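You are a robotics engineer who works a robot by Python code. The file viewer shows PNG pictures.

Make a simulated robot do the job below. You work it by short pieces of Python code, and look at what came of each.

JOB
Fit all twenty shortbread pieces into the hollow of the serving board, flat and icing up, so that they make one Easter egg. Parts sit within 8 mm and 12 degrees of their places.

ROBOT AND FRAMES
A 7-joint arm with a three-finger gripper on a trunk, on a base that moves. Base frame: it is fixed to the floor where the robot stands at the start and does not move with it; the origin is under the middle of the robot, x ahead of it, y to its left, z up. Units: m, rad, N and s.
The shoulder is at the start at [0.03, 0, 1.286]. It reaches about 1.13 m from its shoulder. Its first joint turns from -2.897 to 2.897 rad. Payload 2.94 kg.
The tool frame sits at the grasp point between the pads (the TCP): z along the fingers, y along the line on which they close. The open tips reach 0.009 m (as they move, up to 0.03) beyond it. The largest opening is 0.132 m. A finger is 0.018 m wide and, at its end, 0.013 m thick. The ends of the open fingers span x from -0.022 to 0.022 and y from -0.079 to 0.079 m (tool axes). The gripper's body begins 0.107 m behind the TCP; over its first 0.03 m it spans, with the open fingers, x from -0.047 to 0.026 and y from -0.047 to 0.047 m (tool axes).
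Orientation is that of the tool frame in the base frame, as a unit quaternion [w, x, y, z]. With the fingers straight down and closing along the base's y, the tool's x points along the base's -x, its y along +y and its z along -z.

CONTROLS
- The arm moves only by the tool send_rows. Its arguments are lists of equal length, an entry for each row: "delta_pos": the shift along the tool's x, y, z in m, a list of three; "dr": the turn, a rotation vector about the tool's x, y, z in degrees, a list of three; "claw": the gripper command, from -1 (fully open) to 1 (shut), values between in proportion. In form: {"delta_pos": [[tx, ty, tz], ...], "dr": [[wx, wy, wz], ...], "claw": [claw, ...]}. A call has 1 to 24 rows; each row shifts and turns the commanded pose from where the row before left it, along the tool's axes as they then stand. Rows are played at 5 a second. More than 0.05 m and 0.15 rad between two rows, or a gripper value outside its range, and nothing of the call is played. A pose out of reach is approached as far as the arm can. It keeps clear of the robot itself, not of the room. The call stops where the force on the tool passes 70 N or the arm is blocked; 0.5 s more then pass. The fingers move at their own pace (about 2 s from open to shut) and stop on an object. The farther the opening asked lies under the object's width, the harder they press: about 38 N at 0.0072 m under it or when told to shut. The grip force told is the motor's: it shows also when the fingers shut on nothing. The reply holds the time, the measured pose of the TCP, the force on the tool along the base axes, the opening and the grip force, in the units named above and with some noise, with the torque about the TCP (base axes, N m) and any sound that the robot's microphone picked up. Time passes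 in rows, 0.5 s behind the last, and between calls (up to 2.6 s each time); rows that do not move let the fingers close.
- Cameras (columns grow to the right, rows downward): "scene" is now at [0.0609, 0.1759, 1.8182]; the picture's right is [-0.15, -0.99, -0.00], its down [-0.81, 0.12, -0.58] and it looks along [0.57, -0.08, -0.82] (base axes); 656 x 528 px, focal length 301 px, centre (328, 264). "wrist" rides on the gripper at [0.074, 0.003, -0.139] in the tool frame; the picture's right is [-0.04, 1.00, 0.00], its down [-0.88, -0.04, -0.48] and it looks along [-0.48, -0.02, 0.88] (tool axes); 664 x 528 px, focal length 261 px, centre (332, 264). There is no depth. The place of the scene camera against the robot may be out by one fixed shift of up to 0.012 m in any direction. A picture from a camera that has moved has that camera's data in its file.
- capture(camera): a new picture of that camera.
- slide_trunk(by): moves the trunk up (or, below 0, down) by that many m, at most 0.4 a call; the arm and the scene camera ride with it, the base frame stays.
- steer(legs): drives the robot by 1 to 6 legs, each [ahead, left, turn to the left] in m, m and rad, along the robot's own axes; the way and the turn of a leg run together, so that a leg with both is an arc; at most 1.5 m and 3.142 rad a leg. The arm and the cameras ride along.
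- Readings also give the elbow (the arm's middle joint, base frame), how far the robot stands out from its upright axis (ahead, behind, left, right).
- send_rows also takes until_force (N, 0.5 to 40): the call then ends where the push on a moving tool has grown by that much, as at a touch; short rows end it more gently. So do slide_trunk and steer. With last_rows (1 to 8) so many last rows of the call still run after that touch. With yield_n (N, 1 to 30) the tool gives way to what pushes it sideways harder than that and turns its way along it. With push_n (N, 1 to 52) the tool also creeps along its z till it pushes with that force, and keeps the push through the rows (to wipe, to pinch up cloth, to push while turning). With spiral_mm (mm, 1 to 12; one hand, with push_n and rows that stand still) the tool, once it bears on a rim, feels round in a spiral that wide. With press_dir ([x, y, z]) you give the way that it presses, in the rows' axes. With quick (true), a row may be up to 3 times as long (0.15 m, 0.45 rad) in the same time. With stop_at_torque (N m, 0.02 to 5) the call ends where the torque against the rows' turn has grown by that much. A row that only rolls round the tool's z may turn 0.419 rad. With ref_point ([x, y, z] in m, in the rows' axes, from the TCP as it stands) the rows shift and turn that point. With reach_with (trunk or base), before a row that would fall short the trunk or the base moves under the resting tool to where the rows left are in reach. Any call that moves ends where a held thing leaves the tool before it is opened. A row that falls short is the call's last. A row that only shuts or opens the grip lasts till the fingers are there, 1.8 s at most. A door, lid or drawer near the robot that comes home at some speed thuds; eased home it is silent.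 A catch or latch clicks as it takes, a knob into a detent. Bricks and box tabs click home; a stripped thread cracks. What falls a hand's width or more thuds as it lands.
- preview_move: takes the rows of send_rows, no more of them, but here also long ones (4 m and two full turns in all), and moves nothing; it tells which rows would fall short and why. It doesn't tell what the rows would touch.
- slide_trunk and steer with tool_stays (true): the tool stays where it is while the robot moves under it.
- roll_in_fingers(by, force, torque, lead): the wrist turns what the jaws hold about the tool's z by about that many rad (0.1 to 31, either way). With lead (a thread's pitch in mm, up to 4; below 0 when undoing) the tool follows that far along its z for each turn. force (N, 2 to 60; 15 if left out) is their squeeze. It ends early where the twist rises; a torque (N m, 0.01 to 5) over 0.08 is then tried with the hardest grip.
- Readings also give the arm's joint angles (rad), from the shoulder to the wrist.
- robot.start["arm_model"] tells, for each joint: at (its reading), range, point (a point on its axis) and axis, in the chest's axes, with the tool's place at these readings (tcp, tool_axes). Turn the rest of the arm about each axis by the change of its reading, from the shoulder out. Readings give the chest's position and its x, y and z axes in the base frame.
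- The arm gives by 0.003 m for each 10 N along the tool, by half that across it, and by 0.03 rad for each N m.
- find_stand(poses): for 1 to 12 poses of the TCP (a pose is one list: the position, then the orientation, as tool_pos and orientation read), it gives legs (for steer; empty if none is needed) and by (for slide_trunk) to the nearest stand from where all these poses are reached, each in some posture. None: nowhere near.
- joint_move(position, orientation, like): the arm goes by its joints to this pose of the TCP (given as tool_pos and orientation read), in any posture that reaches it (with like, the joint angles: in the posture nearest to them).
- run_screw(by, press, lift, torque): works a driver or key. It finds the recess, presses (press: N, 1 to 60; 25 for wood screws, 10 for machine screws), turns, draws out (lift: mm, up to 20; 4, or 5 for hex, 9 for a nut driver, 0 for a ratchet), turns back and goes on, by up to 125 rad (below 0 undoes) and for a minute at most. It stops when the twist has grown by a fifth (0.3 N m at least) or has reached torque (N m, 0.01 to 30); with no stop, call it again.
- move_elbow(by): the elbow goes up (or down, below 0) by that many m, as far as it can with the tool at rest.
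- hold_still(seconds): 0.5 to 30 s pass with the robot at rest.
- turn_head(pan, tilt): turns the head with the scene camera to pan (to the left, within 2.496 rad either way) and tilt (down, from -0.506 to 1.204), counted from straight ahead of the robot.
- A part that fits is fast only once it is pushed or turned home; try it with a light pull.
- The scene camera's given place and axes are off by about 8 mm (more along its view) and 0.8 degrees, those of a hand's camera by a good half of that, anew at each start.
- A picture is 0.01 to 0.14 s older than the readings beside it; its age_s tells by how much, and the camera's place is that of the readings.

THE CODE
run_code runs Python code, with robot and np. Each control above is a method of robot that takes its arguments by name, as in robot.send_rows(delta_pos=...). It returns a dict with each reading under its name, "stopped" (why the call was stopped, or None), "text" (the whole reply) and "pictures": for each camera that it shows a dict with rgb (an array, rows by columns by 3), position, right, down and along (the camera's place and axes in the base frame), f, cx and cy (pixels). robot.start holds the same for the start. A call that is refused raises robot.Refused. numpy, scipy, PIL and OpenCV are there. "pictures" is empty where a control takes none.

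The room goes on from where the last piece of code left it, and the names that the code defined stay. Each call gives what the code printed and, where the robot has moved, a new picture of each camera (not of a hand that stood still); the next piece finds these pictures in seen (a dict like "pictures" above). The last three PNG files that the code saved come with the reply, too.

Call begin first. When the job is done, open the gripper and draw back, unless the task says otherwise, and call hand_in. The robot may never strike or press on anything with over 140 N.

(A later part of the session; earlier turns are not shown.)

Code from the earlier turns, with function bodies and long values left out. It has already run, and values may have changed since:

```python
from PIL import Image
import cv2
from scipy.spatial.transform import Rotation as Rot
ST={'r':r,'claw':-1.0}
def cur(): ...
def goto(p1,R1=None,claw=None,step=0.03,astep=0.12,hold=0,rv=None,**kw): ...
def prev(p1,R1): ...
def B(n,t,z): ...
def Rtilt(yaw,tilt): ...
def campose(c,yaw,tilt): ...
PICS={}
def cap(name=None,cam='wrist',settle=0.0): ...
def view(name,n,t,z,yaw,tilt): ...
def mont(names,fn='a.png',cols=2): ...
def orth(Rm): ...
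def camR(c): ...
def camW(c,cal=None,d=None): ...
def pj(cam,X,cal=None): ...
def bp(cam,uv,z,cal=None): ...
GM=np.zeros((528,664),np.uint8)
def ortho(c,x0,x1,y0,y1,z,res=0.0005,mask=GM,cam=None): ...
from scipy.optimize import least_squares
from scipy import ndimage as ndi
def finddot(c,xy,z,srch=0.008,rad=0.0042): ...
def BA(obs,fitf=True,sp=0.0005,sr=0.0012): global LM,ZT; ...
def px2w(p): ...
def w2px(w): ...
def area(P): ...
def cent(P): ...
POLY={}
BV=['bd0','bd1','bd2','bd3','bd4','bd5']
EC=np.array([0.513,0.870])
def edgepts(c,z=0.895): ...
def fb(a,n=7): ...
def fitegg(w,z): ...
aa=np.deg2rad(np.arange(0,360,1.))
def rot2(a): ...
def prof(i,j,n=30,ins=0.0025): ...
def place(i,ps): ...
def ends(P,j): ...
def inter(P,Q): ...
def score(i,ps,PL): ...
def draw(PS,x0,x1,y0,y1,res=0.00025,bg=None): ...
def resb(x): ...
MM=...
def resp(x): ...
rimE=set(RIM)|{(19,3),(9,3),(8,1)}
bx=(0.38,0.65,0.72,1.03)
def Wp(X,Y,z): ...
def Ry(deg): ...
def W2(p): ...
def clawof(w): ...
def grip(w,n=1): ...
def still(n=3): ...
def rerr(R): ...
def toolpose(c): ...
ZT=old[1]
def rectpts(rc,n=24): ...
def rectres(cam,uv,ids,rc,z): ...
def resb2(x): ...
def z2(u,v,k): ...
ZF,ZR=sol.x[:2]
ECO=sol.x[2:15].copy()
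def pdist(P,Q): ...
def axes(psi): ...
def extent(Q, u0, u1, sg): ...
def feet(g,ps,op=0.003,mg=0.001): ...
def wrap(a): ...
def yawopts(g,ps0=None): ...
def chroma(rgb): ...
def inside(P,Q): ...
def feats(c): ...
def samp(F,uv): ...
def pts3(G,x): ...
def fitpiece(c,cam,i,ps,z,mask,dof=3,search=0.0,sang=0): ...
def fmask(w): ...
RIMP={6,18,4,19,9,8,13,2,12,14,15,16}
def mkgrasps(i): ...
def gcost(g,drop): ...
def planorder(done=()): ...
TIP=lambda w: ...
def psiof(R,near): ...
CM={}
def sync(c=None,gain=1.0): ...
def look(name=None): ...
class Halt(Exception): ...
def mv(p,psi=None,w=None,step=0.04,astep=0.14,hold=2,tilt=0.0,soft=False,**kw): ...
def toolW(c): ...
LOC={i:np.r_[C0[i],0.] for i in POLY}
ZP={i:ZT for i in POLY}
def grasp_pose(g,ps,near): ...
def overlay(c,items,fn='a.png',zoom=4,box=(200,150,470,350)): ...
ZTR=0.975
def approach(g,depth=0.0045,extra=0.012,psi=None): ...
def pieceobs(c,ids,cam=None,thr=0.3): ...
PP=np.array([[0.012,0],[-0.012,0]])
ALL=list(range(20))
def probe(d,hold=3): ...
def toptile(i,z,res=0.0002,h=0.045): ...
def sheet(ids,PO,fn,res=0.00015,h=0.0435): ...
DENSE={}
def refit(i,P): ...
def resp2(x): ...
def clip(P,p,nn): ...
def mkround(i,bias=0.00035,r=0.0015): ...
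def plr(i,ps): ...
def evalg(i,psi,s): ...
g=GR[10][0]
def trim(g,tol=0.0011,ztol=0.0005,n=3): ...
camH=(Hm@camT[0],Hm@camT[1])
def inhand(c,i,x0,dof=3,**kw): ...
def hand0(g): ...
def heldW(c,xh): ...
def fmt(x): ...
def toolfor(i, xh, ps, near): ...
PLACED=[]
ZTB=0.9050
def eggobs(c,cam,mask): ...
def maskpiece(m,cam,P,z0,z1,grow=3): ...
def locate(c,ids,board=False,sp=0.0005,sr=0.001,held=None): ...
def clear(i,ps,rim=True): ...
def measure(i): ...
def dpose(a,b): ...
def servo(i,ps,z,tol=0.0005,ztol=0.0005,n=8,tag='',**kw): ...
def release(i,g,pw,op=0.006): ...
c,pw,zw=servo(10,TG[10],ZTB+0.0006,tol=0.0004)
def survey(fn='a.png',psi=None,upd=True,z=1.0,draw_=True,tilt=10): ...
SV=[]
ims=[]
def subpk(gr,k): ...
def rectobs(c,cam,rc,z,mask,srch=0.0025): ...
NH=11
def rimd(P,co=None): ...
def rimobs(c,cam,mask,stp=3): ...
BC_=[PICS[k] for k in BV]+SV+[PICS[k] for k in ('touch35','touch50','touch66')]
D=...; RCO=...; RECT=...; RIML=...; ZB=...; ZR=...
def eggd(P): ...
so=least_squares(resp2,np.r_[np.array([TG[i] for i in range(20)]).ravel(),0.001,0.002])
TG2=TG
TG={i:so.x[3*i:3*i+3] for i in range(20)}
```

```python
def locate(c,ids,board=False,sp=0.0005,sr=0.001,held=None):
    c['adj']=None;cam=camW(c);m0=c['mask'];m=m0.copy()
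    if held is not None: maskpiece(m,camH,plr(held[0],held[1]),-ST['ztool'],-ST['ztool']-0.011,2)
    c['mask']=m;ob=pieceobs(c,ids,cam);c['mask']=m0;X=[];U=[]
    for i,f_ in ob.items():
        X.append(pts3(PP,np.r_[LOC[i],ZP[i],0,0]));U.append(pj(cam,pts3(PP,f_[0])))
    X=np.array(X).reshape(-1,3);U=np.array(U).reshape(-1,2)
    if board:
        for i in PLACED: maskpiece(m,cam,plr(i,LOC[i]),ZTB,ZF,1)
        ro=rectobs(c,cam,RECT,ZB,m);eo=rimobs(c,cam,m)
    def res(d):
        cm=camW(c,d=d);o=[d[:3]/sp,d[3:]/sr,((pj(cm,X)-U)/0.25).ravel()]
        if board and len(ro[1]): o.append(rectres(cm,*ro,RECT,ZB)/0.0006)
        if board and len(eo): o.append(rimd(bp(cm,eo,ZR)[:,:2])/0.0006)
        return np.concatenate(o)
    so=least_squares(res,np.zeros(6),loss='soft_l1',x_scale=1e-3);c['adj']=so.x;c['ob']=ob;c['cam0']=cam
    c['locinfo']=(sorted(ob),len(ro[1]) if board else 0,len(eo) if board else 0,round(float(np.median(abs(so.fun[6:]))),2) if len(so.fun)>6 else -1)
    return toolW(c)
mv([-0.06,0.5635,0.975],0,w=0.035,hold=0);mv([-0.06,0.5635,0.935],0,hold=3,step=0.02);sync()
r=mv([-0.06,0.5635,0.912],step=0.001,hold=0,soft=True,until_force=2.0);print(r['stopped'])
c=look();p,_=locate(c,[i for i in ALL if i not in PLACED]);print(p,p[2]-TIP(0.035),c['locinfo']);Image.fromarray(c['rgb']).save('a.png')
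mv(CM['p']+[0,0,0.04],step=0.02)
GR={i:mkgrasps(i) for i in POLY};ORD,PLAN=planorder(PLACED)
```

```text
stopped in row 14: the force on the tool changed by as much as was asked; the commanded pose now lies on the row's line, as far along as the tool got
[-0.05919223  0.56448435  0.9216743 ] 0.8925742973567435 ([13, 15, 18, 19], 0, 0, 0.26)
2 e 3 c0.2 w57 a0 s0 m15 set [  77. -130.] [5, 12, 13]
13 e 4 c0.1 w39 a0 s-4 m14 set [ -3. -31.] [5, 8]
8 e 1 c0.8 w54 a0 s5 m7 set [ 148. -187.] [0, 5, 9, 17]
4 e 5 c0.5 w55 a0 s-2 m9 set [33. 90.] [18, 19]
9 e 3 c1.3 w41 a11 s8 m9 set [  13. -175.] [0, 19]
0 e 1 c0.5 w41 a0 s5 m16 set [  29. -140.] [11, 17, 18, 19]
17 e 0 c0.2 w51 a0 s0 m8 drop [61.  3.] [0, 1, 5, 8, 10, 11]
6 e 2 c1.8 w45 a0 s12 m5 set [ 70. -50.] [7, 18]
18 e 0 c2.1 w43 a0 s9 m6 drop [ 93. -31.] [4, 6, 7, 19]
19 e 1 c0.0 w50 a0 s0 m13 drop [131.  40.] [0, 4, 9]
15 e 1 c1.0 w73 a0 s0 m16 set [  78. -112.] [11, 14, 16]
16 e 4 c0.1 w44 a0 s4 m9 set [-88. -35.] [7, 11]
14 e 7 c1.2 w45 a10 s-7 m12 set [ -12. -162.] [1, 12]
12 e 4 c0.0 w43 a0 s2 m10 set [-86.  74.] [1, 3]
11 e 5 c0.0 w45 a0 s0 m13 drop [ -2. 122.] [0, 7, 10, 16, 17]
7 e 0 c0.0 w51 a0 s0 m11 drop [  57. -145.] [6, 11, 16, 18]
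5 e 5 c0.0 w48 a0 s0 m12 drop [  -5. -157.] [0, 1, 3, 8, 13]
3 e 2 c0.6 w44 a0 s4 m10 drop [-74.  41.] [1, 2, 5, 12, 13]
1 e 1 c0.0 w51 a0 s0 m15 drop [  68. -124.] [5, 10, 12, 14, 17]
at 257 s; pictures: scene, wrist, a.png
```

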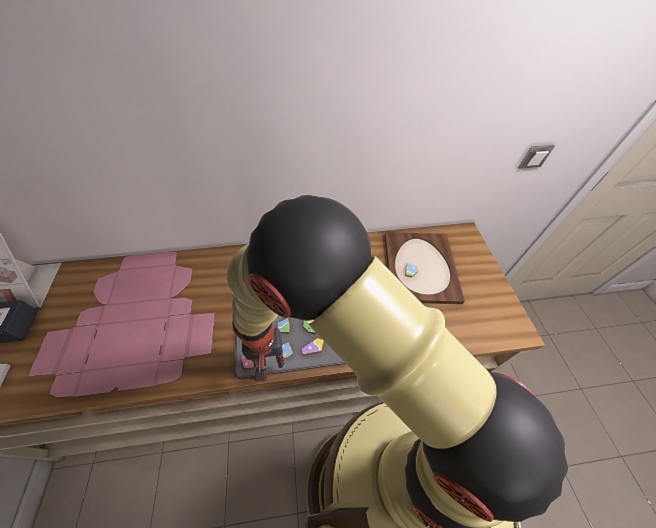

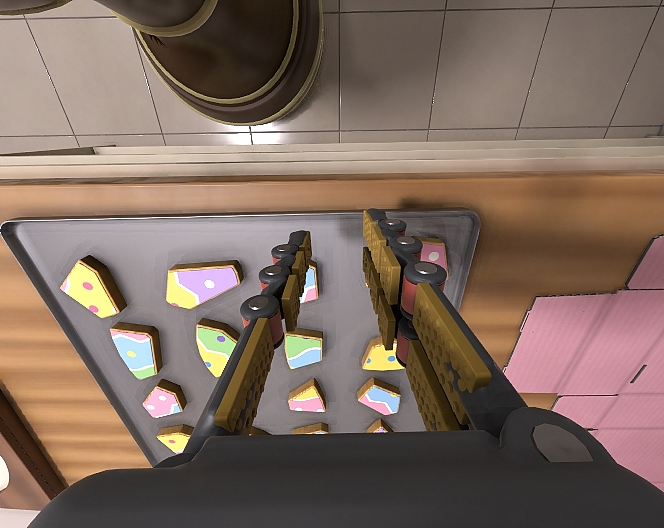

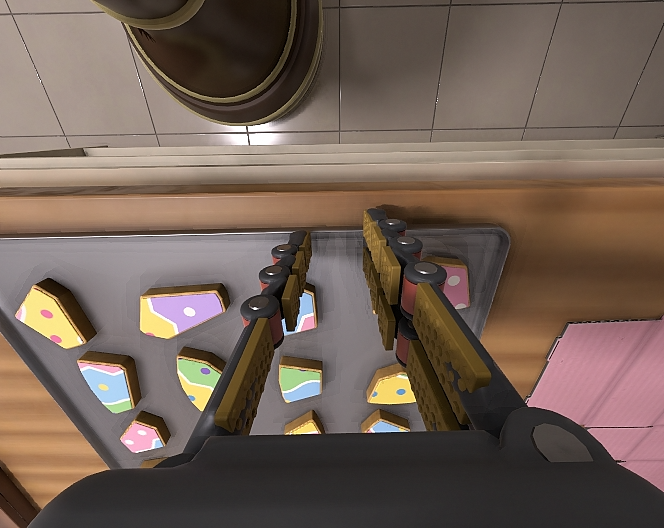

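```python
def ontray(): return [j for j in ALL if j not in PLACED]
def trim(g,tol=0.0012,ztol=0.0005,n=4):
    i=g['i'];log=[]
    for k in range(n+1):
        c=look();pt,Rt=locate(c,[j for j in ALL if (j in PLACED)==(ZP[i]>0.9) and (j!=i or ZP[i]<0.9)],board=ZP[i]>0.9);f_=fitpiece(c,camW(c),i,LOC[i],ZP[i],c['mask'])
        xy2,psi2=grasp_pose(g,f_[0],CM['psi']);d=np.r_[xy2-pt[:2],ST['dn'][4]-pt[2]];log.append((d*1e3).round(1).tolist())
        if (np.linalg.norm(d[:2])<tol and abs(d[2])<ztol*(1+0.15*k)) or k==n: break
        mv(CM['p']+d*0.7,hold=3)
    print(' trim',log,len(c['locinfo'][0]));ST['ztool']=pt[2]-ZP[i];return c
def close(g,under=0.0035):
    i=g['i'];grip(g['w']+0.003);r=grip(g['w']-under);r=still(2)
    print(' grip w %.1f (model %.1f) F %.1f'%(r['grip_width']*1e3,g['w']*1e3,r['gripper_force']),'depth %.1f'%((TIP(g['w'])-ST['ztool'])*1e3))
    if r['gripper_force']<7 or abs(r['grip_width']-g['w'])>0.0025: raise Halt('grip odd')
    ST['w']=r['grip_width']
def lift(g):
    i=g['i'];mv(CM['p']+[0,0,0.012],step=0.004,hold=0);r=mv([*CM['p'][:2],ZTR],step=0.02);c=look()
    f_=inhand(c,i,hand0(g),search=0.002,sang=5);f6=inhand(c,i,f_[0][:3],dof=6)
    print(' in hand',fmt(dpose(f_[0],hand0(g))),'fit %.2f'%f_[1],'tilt',np.degrees(f6[0][4:]).round(1),'dz %.1f'%((f6[0][3]+ST['ztool'])*1e3),r['grip_width'],r['gripper_force'])
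    ST['xh']=f_[0][:3];ST['hc']=c
    if f_[1]>0.35 or r['gripper_force']<7: raise Halt('hold odd')
def pick(g,depth=0.0045,extra=0.012,psi=None):
    approach(g,depth,extra,psi);trim(g);close(g);lift(g)
def carry(g,ps=None,near=None,h=0.022):
    i=g['i'];ps=TG[i] if ps is None else ps
    xy,psi=toolfor(i,ST['xh'],ps,g['yaw'][1] if near is None else near)
    mv([*xy,ZTR],psi,hold=0);mv([*xy,ZTB+h+ST['ztool']],psi,hold=3,step=0.015);c,pw,zw=measure(i);sync(c,0.8);d=dpose(ps,pw)
    print(' carried',fmt(-d),'h %.1f'%((zw-ZTB)*1e3),'q7 %.2f'%ST['r']['joint angles'][6]);return c,pw,zw
def outward(i):
    d=sum(np.array([e[1],-e[0]]) for e in (POLY[i][(j+1)%len(POLY[i])]-POLY[i][j] for (k,j) in rimE if k==i));return rot2(TG[i][2])@d/np.linalg.norm(d)
g=PLAN[13];pick(g)
o=outward(13);ps=TG[13]-np.r_[o*0.003,0]
carry(g,ps);servo(13,ps,ZTB+0.008,tol=0.001,ztol=0.001);servo(13,ps,ZTB+0.0012,tol=0.001,until_force=2.5)
for hz in (0.0012,0.0038):
    r=mv(CM['p']+np.r_[o*0.008,0],step=0.0004,hold=0,soft=True,until_force=2.0);r2=still(3)
    c,pw,zw=measure(13);print(bool(r['stopped']),'height %.1f'%((zw-ZTB)*1e3),'rim gap %.2f'%(eggd(plr(13,pw)).min()*1e3),r2['mean force'],(c['adj']*1e3).round(1))
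    overlay(c,[(plr(13,pw),zw,(255,0,0)),(RIML,ZR,(0,255,0))],'a.png' if hz<0.002 else 'b.png')
    mv(CM['p']-np.r_[o*0.002,0],hold=2);servo(13,ps,ZTB+0.0038,tol=0.001)
```

```text
hover fit [-0.3  0.2  0.2] 0.1 1.0
down: off [-0.7 -0.2] 0.3 z err 1.8 fit 0.1
 trim [[-0.9, -0.6, -0.8], [-0.4, 0.5, 0.0]] 10
 grip w 39.8 (model 39.0) F 14.9 depth 4.5
 in hand [0.6 0.1 0.2] fit 0.13 tilt [-1.2  1.9] dz 0.4 0.0398 14.3
 carried [ 0.6 -2.5 -0.3] h 24.2 q7 -0.01
 servo  ['2.7/16.2', '0.6/1.8', '0.9/-0.1'] err [ 0.  -0.8  0.2] {'rim': 5.0} (47, 82, 0.16)
Traceback (most recent call last):
  File "code39", line 33, in <module>
    carry(g,ps);servo(13,ps,ZTB+0.008,tol=0.001,ztol=0.001);servo(13,ps,ZTB+0.0012,tol=0.001,until_force=2.5)
                                                            ~~~~~^^^^^^^^^^^^^^^^^^^^^^^^^^^^^^^^^^^^^^^^^^^^
  File "code34", line 52, in servo
    r=mv(CM['p']+gn*np.r_[dxy,z-zw],CM['psi']+np.degrees(d[2]),step=0.003,hold=3,**kw)
  File "code28", line 33, in mv
    raise Halt(r0['text'])
Halt: time_s: 281.1
tool_pos: [0.9661, -0.2368, 0.9318]
orientation: [-0.003, 0.079, 0.997, -0.001]
contact_force: [-0.6, 0.0, 0.8]
mean force: [-0.27, 1.53, 1.94]
wrist_torque: [-0.02, -0.02, 0.0]
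grip_width: 0.0398
gripper_force: 14.3
joint angles: [0.532, 0.7, 0.524, 1.23, -0.003, 0.689, -0.005]
elbow: [0.6705, -0.1909, 1.4974]
joints allow a turn about the tool's z of: [2.967, -2.967]
trunk travel left (down, up): [-0.353, 0.187]
robot x, y, heading: [0.282, -0.1373, 0.365]
stands out: [0.673, 0.291, 0.27, 0.401]
chest position: [0.2878, -0.14, 1.2881]
chest axes: [[0.9335, 0.3584, -0.0053], [-0.3584, 0.9336, 0.0019], [0.0056, 0.0001, 1.0]]
head pan, tilt: [-0.15, 0.949]
stopped in row 3: the force on the tool changed by as much as was asked; the commanded pose now lies on the row's line, as far along as the tool got
at 282 s; pictures: scene, wrist
```

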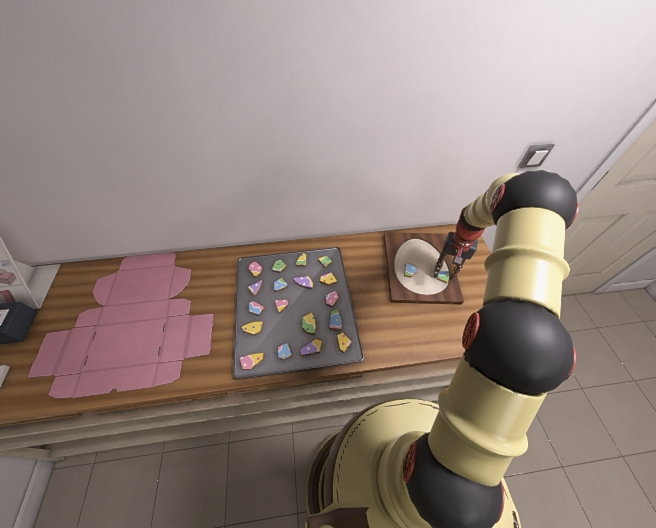

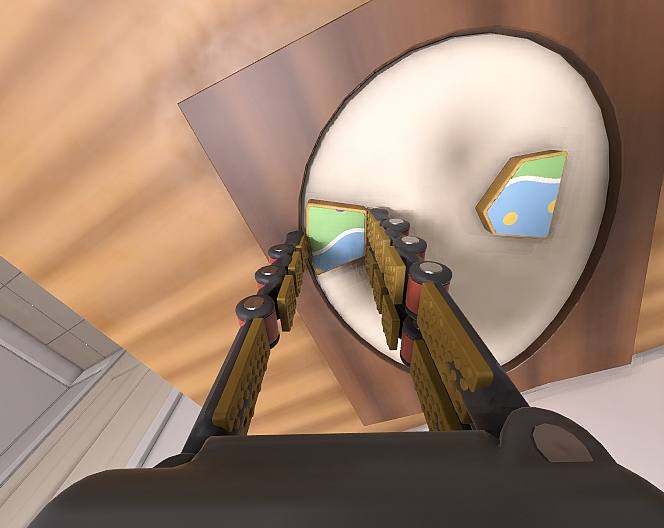

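```python
r=still(5);c,pw,zw=measure(13);print((zw-ZTB)*1e3,fmt(dpose(pw,TG[13])),r['mean force'],c['locinfo'],(c['adj']*1e3).round(1),np.degrees(Rot.from_matrix(toolpose(c)[1]@Ry(CM['psi']).T).as_rotvec()))
print('tip above rim',(zw+ST['ztool']-TIP(0.04)-ZR)*1e3)
for k in range(3):
    r=mv(CM['p']+[0,0,-0.003],step=0.0005,hold=0,soft=True,until_force=2.0);r2=still(4);c,pw,zw=measure(13);print(r['stopped'],(zw-ZTB)*1e3,fmt(dpose(pw,TG[13])),r2['mean force'],r2['wrist_torque'])
    if r['stopped']: break
overlay(c,[(plr(13,pw),zw,(255,0,0)),(RIML,ZR,(0,255,0))]);
```

```text
2.2819422788645793 [-2.8  2.1  0.2] [-0.14, -0.08, 0.09] ([10], 43, 85, 0.14) [-0.7 -1.2 -0.   0.   0.1 -0.5] [-0.10459843  0.36401466  0.00211994]
tip above rim 3.3743158284401664
stopped in row 4: the force on the tool changed by as much as was asked; the commanded pose now lies on the row's line, as far along as the tool got 2.315176729856372 [-2.9  2.4  0.2] [0.48, -0.21, 0.18] [0.02, -0.01, -0.01]
at 285 s; pictures: scene, wrist, a.png
```

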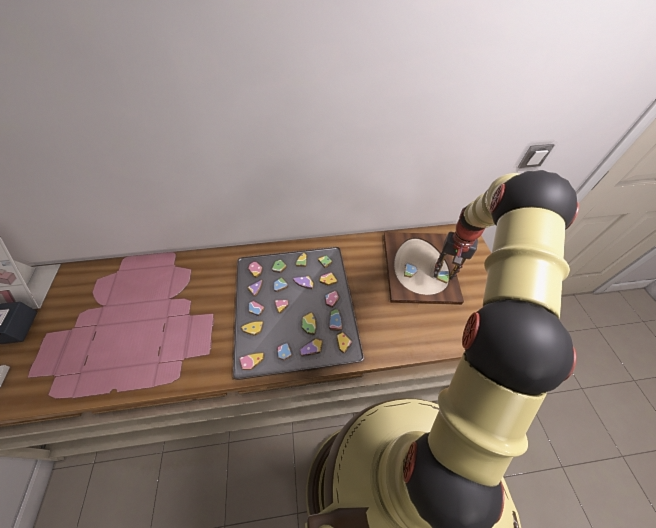

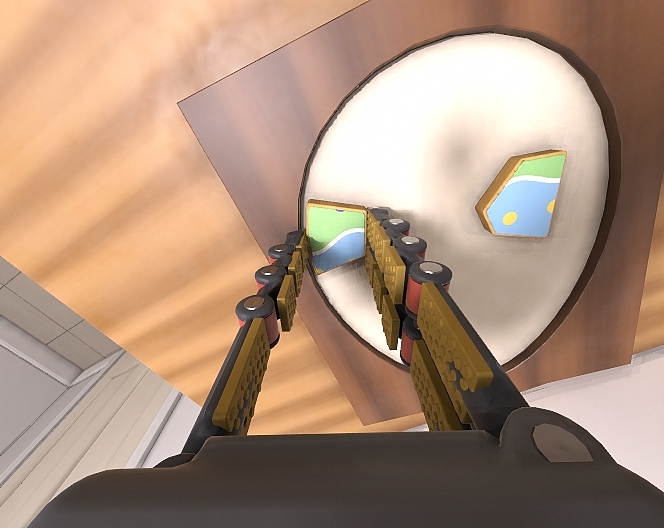

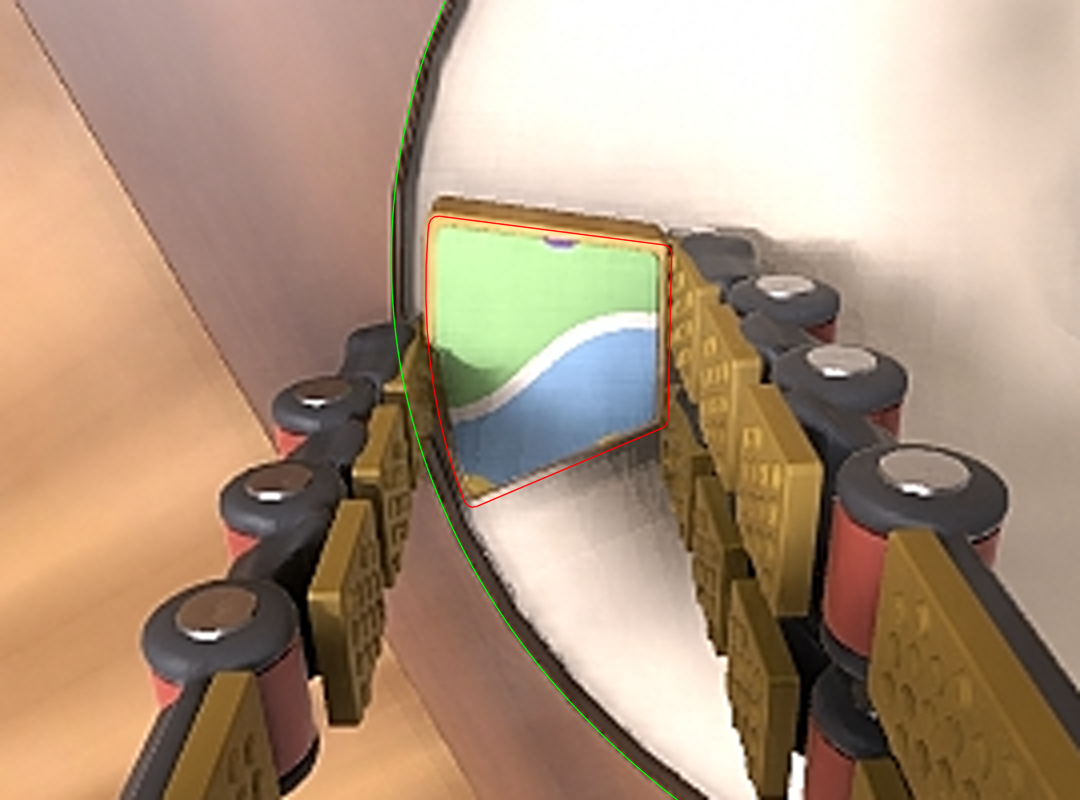

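```python
mv(CM['p']+[0,0,0.003]);mv(CM['p']+np.r_[-o*0.022,0],step=0.006)
r=mv(CM['p']+[0,0,-0.008],step=0.0005,hold=0,soft=True,until_force=2.0);r2=still(4);c,pw,zw=measure(13);print(r['stopped'],(zw-ZTB)*1e3,fmt(dpose(pw,TG[13])),r2['mean force'],r2['wrist_torque'])
f6=inhand(c,13,ST['xh'],dof=6);print(np.degrees(f6[0][4:]),f6[0][3]+ST['ztool'],f6[1])
c0=ST['dn'][0];f6=fitpiece(c0,camW(c0),13,LOC[13],ZT,c0['mask'],dof=6);print('before grip',np.degrees(f6[0][4:]),f6[0][3]-ZT,f6[1])
Image.fromarray(np.hstack([overlay(c0,[(plr(13,ST['dn'][1][:3]),ZT,(255,0,0))],None,7,(280,185,400,300)),overlay(c,[(plr(13,pw),zw,(255,0,0))],None,7,(280,185,400,300))])).save('a.png')
```

```text
stopped in row 10: the force on the tool changed by as much as was asked; the commanded pose now lies on the row's line, as far along as the tool got 0.9398484269915741 [-22.7  12.    0.2] [-0.07, 0.0, 0.15] [-0.01, -0.01, -0.01]
[-0.57406653  2.25379156] -0.00026471484022873304 0.1272769272327423
before grip [-2.49458951 -0.6998805 ] 0.0024978256922082442 0.09106218069791794
at 291 s; pictures: scene, wrist, a.png
```

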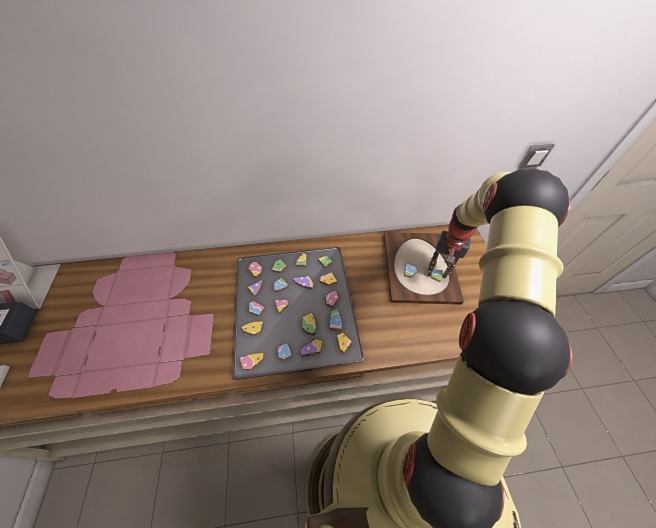

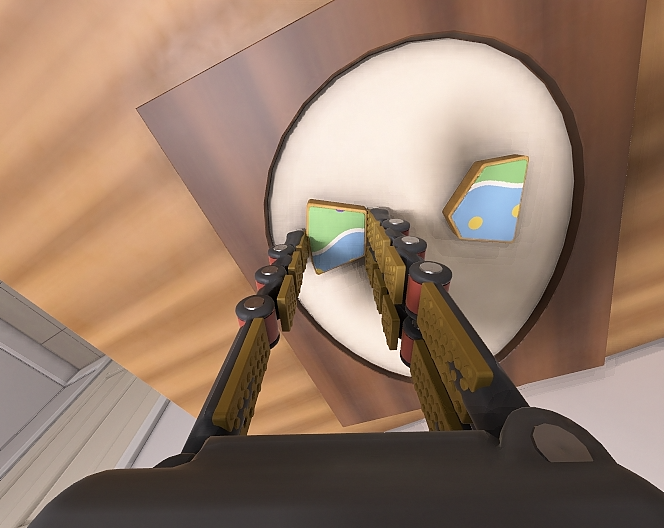

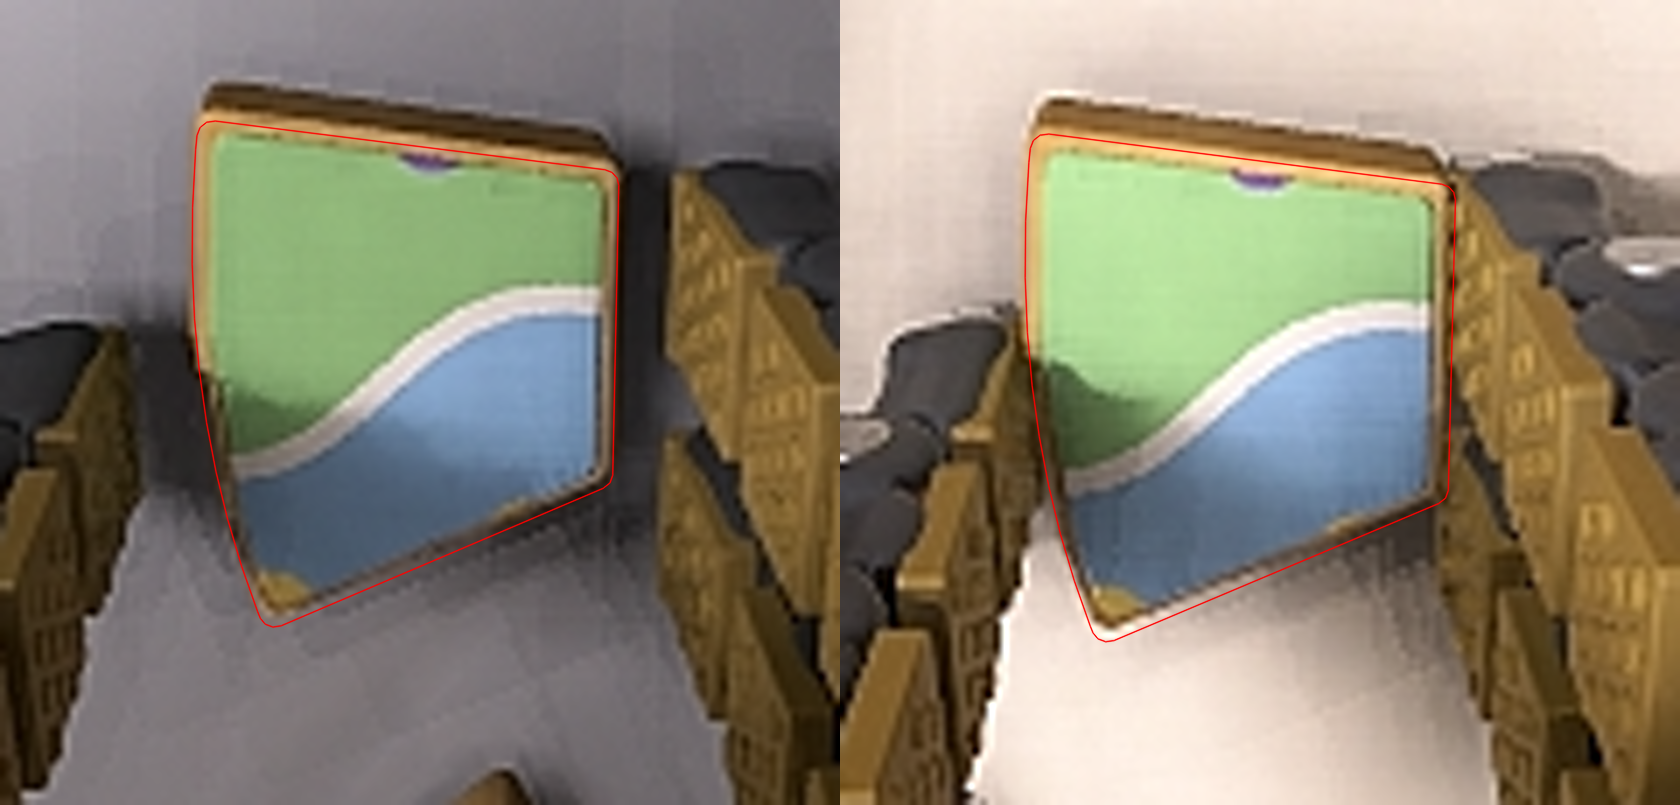

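```python
mv(CM['p']+[0,0,0.004]);mv(CM['p']+np.r_[o*0.018,0],step=0.006)
for hz in (0.0035,0.0035):
    servo(13,ps,ZTB+hz,tol=0.001,ztol=0.0004)
    r=mv(CM['p']+np.r_[o*0.008,0],step=0.0004,hold=0,soft=True,until_force=2.0);r2=still(3)
    c,pw,zw=measure(13);print(r['stopped'],'height %.1f'%((zw-ZTB)*1e3),'rim gap %.2f'%(eggd(plr(13,pw)).min()*1e3),r2['mean force'],(c['adj']*1e3).round(1))
    overlay(c,[(plr(13,pw),zw-0.0015,(255,0,0)),(RIML,ZR,(0,255,0))],'a.png')
    mv(CM['p']-np.r_[o*0.002,0],hold=2)
```

```text
servo  ['3.6/2.7', '1.5/0.0', '0.5/-1.0', '0.5/-0.1'] err [-0.3 -0.3  0.3] {'rim': 5.5} (46, 80, 0.17)
stopped in row 16: the force on the tool changed by as much as was asked; the commanded pose now lies on the row's line, as far along as the tool got height 3.8 rim gap 1.14 [-0.33, -0.17, -0.1] [-0.6  0.4  0.1  0.5  0.2 -0.1]
 servo  ['2.9/0.2', '0.4/-0.3'] err [-0.1  0.4 -0.1] {'rim': 5.6} (44, 86, 0.18)
stopped in row 16: the force on the tool changed by as much as was asked; the commanded pose now lies on the row's line, as far along as the tool got height 3.8 rim gap 1.17 [0.08, 0.04, -0.23] [-0.9 -0.6  0.4  0.2  0.7  0.2]
at 309 s; pictures: scene, wrist, a.png
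```

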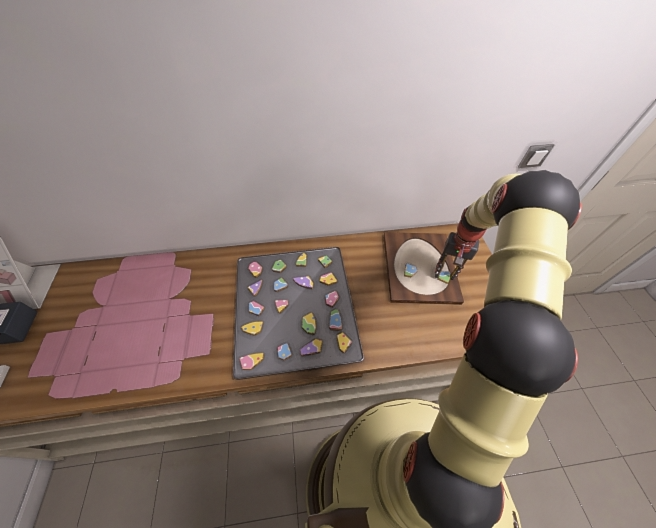

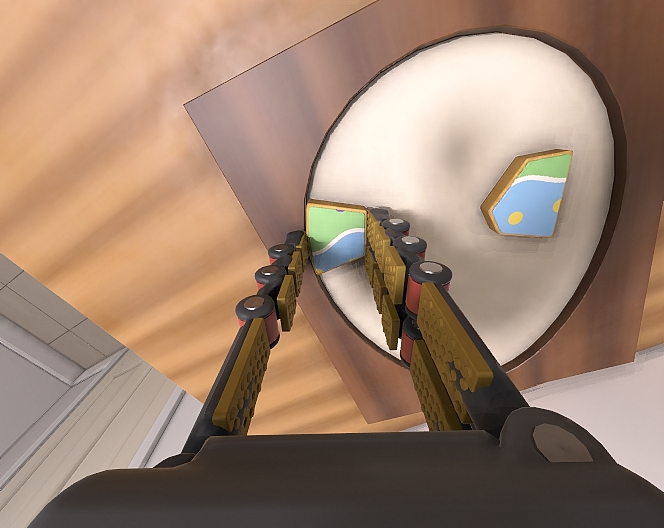

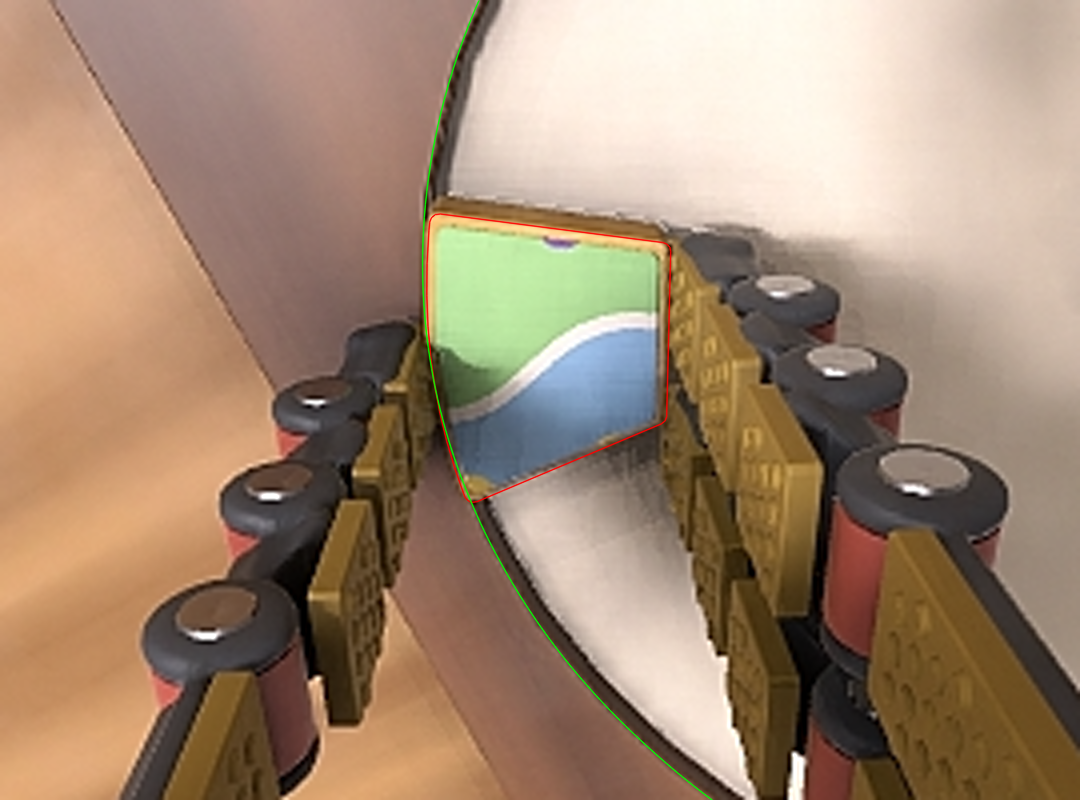

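```python
NOM={i:TG[i].copy() for i in TG};WALL=0.0010
def retarget(verbose=True):
    global TG
    free=[i for i in ALL if i not in PLACED]
    def full(x):
        Ps=np.array([LOC[i] if i in PLACED else np.zeros(3) for i in ALL]);Ps[free]=x[:-1].reshape(-1,3);return Ps
    def res(x):
        Ps=full(x);g=x[-1];o=[]
        for a,b in MM:
            if a[0] in PLACED and b[0] in PLACED: continue
            p,q=ends(place(a[0],Ps[a[0]]),a[1]);c,d=ends(place(b[0],Ps[b[0]]),b[1])
            u=(q-p)+(c-d);u/=np.linalg.norm(u);nn=np.array([u[1],-u[0]])
            o+=[((d-p)@nn-g)/0.0005,((c-q)@nn-g)/0.0005,((d+c-p-q)@u/2)/0.003]
        for (i,j) in sorted(rimE):
            if i in PLACED: continue
            Q=DENSE[i][j][[1,-2]]@rot2(Ps[i][2]).T+Ps[i][:2];o+=list((rimd(Q)-0.0015)/0.0005)
        for i in free: o+=list(dpose(Ps[i],NOM[i])/[0.004,0.004,0.03])
        return np.r_[o,(g-0.0013)/0.001]
    so=least_squares(res,np.r_[np.array([TG[i] for i in free]).ravel(),0.0012],x_scale=1e-3);Ps=full(so.x)
    TG={i:(TG[i] if i in PLACED else Ps[i]) for i in ALL}
    if verbose: print(' seams',{i:round(float(min(pdist(plr(i,Ps[i]),plr(k,Ps[k])) for k in ALL if k!=i))*1e3,1) for i in free},'rim',{i:round(float(rimd(plr(i,Ps[i])).min()-WALL)*1e3,1) for i in free if i in RIMP})
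def clear(i,ps,rim=True):
    P=plr(i,ps);d={k:pdist(P,plr(k,LOC[k])) for k in PLACED if k!=i and np.linalg.norm(LOC[k][:2]-ps[:2])<0.09}
    if rim: d['rim']=rimd(P).min()-WALL
    return {k:v for k,v in d.items() if v<0.006}
retarget()
c,pw,zw=servo(13,TG[13],ZTB+0.0031,tol=0.0004,ztol=0.0004)
g['w']=ST['w'];release(13,g,pw)
survey()
# empty-finger touches: board top beside the hollow, and the hollow's floor
for xy,ps_ in (([0.50,0.728],-11),([0.53,0.86],0)):
    mv([*xy,ZTR],ps_,w=0.04,hold=0);mv([*xy,0.936],hold=3,step=0.02);sync()
    for k in range(2):
        r=mv([*xy,0.918],step=0.0007,hold=0,soft=True,until_force=2.0);c=look();p,_=locate(c,PLACED,board=True);print(xy,bool(r['stopped']),p[2]-TIP(0.04),c['locinfo']);mv(CM['p']+[0,0,0.003])
    mv([*xy,ZTR],hold=0)
```

```text
seams {0: 1.9, 1: 1.8, 2: 2.0, 3: 2.0, 4: 1.9, 5: 1.9, 6: 1.9, 7: 1.9, 8: 2.0, 9: 1.9, 11: 1.8, 12: 2.0, 13: 2.0, 14: 1.8, 15: 1.3, 16: 1.9, 17: 1.8, 18: 1.9, 19: 1.9} rim {2: 0.6, 4: 0.6, 6: 0.5, 8: 0.8, 9: 0.8, 12: 0.9, 13: 0.8, 14: 0.8, 15: 0.5, 16: 0.8, 18: 0.6, 19: 0.8}
 servo  ['0.9/-0.4', '0.8/0.9', '0.3/-0.2'] err [-0.1 -0.1 -0.3] {'rim': 0.8} (42, 81, 0.21)
 released 0.0455 shift [-0.1  0.6  0.5] 0.11
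 survey (74, 91, 0.15) {13: ('moved', [-0.2, -0.2, -0.5], 0.23)}
 off target {10: [-1.3, 0.3, 0.1], 13: [-0.4, 0.3, -0.3]}
[0.5, 0.728] True 0.9029434911452386 ([], 12, 3, 0.23)
[0.5, 0.728] True 0.9030583747233151 ([], 12, 3, 0.12)
[0.53, 0.86] True 0.8948047053633186 ([10, 13], 43, 66, 0.18)
[0.53, 0.86] True 0.8947933544186605 ([10, 13], 45, 66, 0.18)
at 340 s; pictures: scene, wrist, a.png
```

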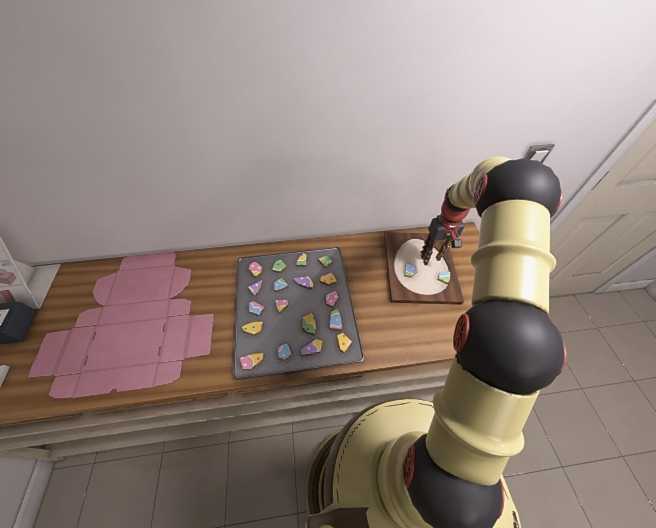

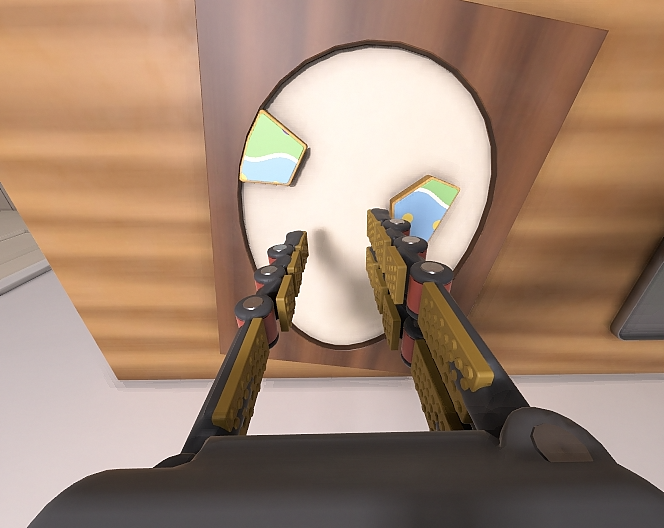

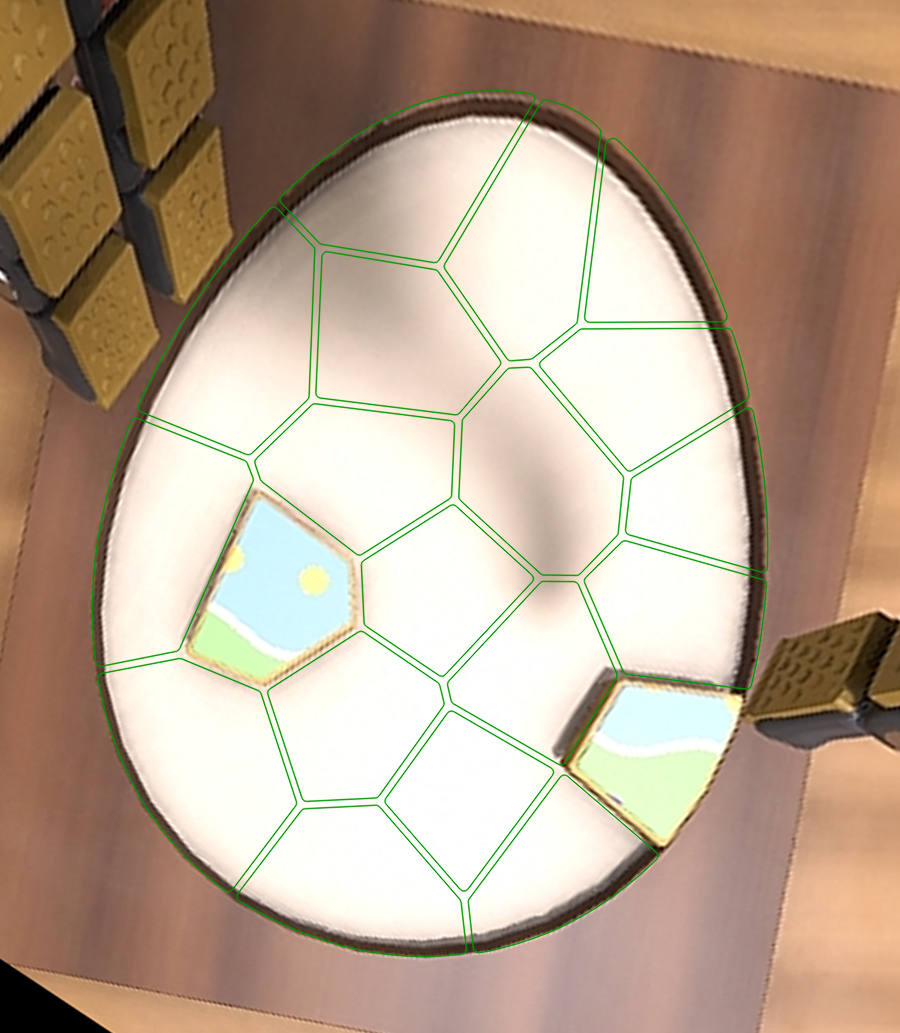

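```python
from scipy.optimize import minimize
ZRIMC=0.9028;ZTOPC=0.9050
def entrypose(i):
    def f(d):
        cl=clear(i,TG[i]+d*[1e-3,1e-3,0.04]);v=np.array(list(cl.values())+[0.004])*1e3
        return np.log(np.exp(-3*v).sum())/3+0.12*(d**2).sum()
    d=minimize(f,np.zeros(3),method='Nelder-Mead',options=dict(initial_simplex=np.vstack([np.zeros(3),np.eye(3)*0.5]),xatol=0.02,fatol=0.005)).x
    ps=TG[i]+d*[1e-3,1e-3,0.04];return ps,min(list(clear(i,ps).values())+[0.004])
def relheight(g,ps):
    i=g['i'];pt_xy,psi=toolfor(i,ST['xh'],ps,CM['psi']);ux,vy=axes(psi);h=ST['w']/2;zo=ZF;why=[]
    for (u,v0,v1) in ((0.0235,h,h+0.018),(0.0105,-h-0.018,-h)):
        F=np.array([pt_xy+uu*ux+vv*vy for uu,vv in ((-u,v0),(u,v0),(u,v1),(-u,v1))]);F=F if area(F)>0 else F[::-1]
        if rimd(F).min()<0.002: zo=max(zo,ZRIMC);why.append('rim')
        for k in PLACED:
            if k!=i and pdist(F,plr(k,LOC[k]))<0: zo=max(zo,ZTOPC);why.append(k)
    return max(ZTB+0.0007,zo+0.0008+TIP(ST['w'])-ST['ztool']),why
def enter(g):
    i=g['i'];pe,cl=entrypose(i);zrel,why=relheight(g,TG[i]);he=ZTB+0.0120
    print(' entry',fmt(dpose(pe,TG[i])),'room %.1f'%(cl*1e3),'release at %.1f'%((zrel-ZTB)*1e3),why)
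    for at in range(4):
        c,pw,zw=servo(i,pe,he,tol=float(np.clip(cl*0.35,0.0004,0.0008)),ztol=0.0008,tag='in')
        zt=max(zrel+0.0006,ZTB+0.004)
        r=mv(CM['p']+[0,0,zt-zw],step=0.001,hold=2,soft=True,until_force=2.5)
        if not r['stopped']: return zrel
        c,pw,zw=measure(i);print('  touch at %.1f'%((zw-ZTB)*1e3),fmt(dpose(pw,pe)),{k:round(float(v)*1e3,1) for k,v in clear(i,pw).items()})
        if zw<zt+0.0012: return max(zrel,zw+0.0003)
        mv(CM['p']+[0,0,he-zw],step=0.003,hold=3)
    raise Halt('no entry')
def put(g,near=None):
    i=g['i'];carry(g,near=near);zrel=enter(g)
    c,pw,zw=servo(i,TG[i],zrel,tol=0.0004,ztol=0.0004,tag='fin',soft=True,until_force=3.0)
    r=still(3)
    if np.linalg.norm(r['mean force'])>1.5: print('  resting force',r['mean force'])
    g['w']=ST['w'];release(i,g,pw)
def best(i,e=None):
    L=[g for g in GR[i] if g['yaw'] and (e is None or g['e']==e)];g=dict(min(L,key=lambda g:g['cost']))
    print('piece',i,'e',g['e'],'c%.1f w%d a%d s%d m%d'%(g['cost'],g['w']*1e3,g['al'],g['s']*1e3,g['marg']*1e3),np.round(g['yaw']),'tray room',{k:round(float(d)*1e3,1) for k in ontray() if k!=i for d in [min(pdist(F,plr(k,LOC[k])) for F in feet(g,LOC[i],0.006,0))] if d<0.004});return g
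for i in ontray(): best(i)
retarget(False);g=best(19);pick(g,0.0042);put(g);survey();
```

```text
piece 0 e 1 c0.5 w41 a0 s2 m13 [  29. -140.] tray room {}
piece 1 e 1 c0.0 w51 a0 s0 m15 [  68. -124.] tray room {}
piece 2 e 3 c0.2 w57 a0 s0 m15 [  77. -130.] tray room {}
piece 3 e 2 c0.6 w44 a0 s4 m10 [-74.  41.] tray room {}
piece 4 e 5 c0.5 w55 a0 s-2 m9 [33. 90.] tray room {}
piece 5 e 5 c0.0 w48 a0 s0 m12 [  -5. -157.] tray room {}
piece 6 e 2 c1.8 w45 a0 s12 m5 [ 70. -50.] tray room {}
piece 7 e 0 c0.0 w51 a0 s0 m11 [  57. -145.] tray room {}
piece 8 e 4 c0.1 w49 a0 s0 m8 [-1. 24.] tray room {}
piece 9 e 0 c0.1 w44 a0 s0 m16 [130. -59.] tray room {}
piece 11 e 5 c0.0 w45 a0 s0 m13 [ -2. 122.] tray room {}
piece 12 e 4 c0.0 w43 a0 s2 m10 [-86.  74.] tray room {}
piece 14 e 7 c0.7 w45 a4 s0 m8 [ -12. -162.] tray room {}
piece 15 e 1 c1.0 w73 a0 s0 m16 [  78. -112.] tray room {11: -2.1, 19: -4.2}
piece 16 e 4 c0.1 w44 a0 s4 m9 [-88. -35.] tray room {}
piece 17 e 0 c0.2 w51 a0 s0 m8 [61.  3.] tray room {}
piece 18 e 0 c2.1 w43 a0 s9 m6 [ 93. -31.] tray room {14: 0.4}
piece 19 e 1 c0.0 w50 a0 s0 m13 [131.  40.] tray room {}
piece 19 e 1 c0.0 w50 a0 s0 m13 [131.  40.] tray room {}
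hover fit [-0.4  1.2  0. ] 0.24 1.0
down: off [1.1 1. ] -0.2 z err 0.3 fit 0.26
 trim [[1.3, 1.1, 0.2], [0.4, 0.5, 0.2]] 4
 grip w 51.0 (model 51.0) F 14.6 depth 4.4
 in hand [-0.2 -0.2 -0.2] fit 0.23 tilt [0.4 1.8] dz 0.6 0.051 14.6
 carried [-3.9 -2.5  0.5] h 23.3 q7 -1.18
 entry [-2.8 -0.8  0.3] room 3.7 release at 3.0 ['rim']
Traceback (most recent call last):
  File "code44", line 31, in put
    i=g['i'];carry(g,near=near);zrel=enter(g)
                                     ~~~~~^^^
  File "code44", line 22, in enter
    c,pw,zw=servo(i,pe,he,tol=float(np.clip(cl*0.35,0.0004,0.0008)),ztol=0.0008,tag='in')
            ~~~~~^^^^^^^^^^^^^^^^^^^^^^^^^^^^^^^^^^^^^^^^^^^^^^^^^^^^^^^^^^^^^^^^^^^^^^^^
  File "code34", line 48, in servo
    c,pw,zw=measure(i);d=dpose(ps,pw);e=np.linalg.norm(d[:2])+abs(d[2])*0.02;log.append('%.1f/%.1f'%(e*1e3,(zw-z)*1e3))
            ~~~~~~~^^^
  File "code34", line 41, in measure
    if f_ is None or f_[1]>0.4: raise Halt('in-hand fit bad %s'%(f_,))
                                ^^^^^^^^^^^^^^^^^^^^^^^^^^^^^^^^^^^^^^
Halt: in-hand fit bad (array([-1.83994954e-04,  2.93418030e-03,  2.42098770e+00, -2.42316243e-02,
        0.00000000e+00,  0.00000000e+00]), 0.4636378586292267, np.float64(1.0))
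at 361 s; pictures: scene, wrist
```

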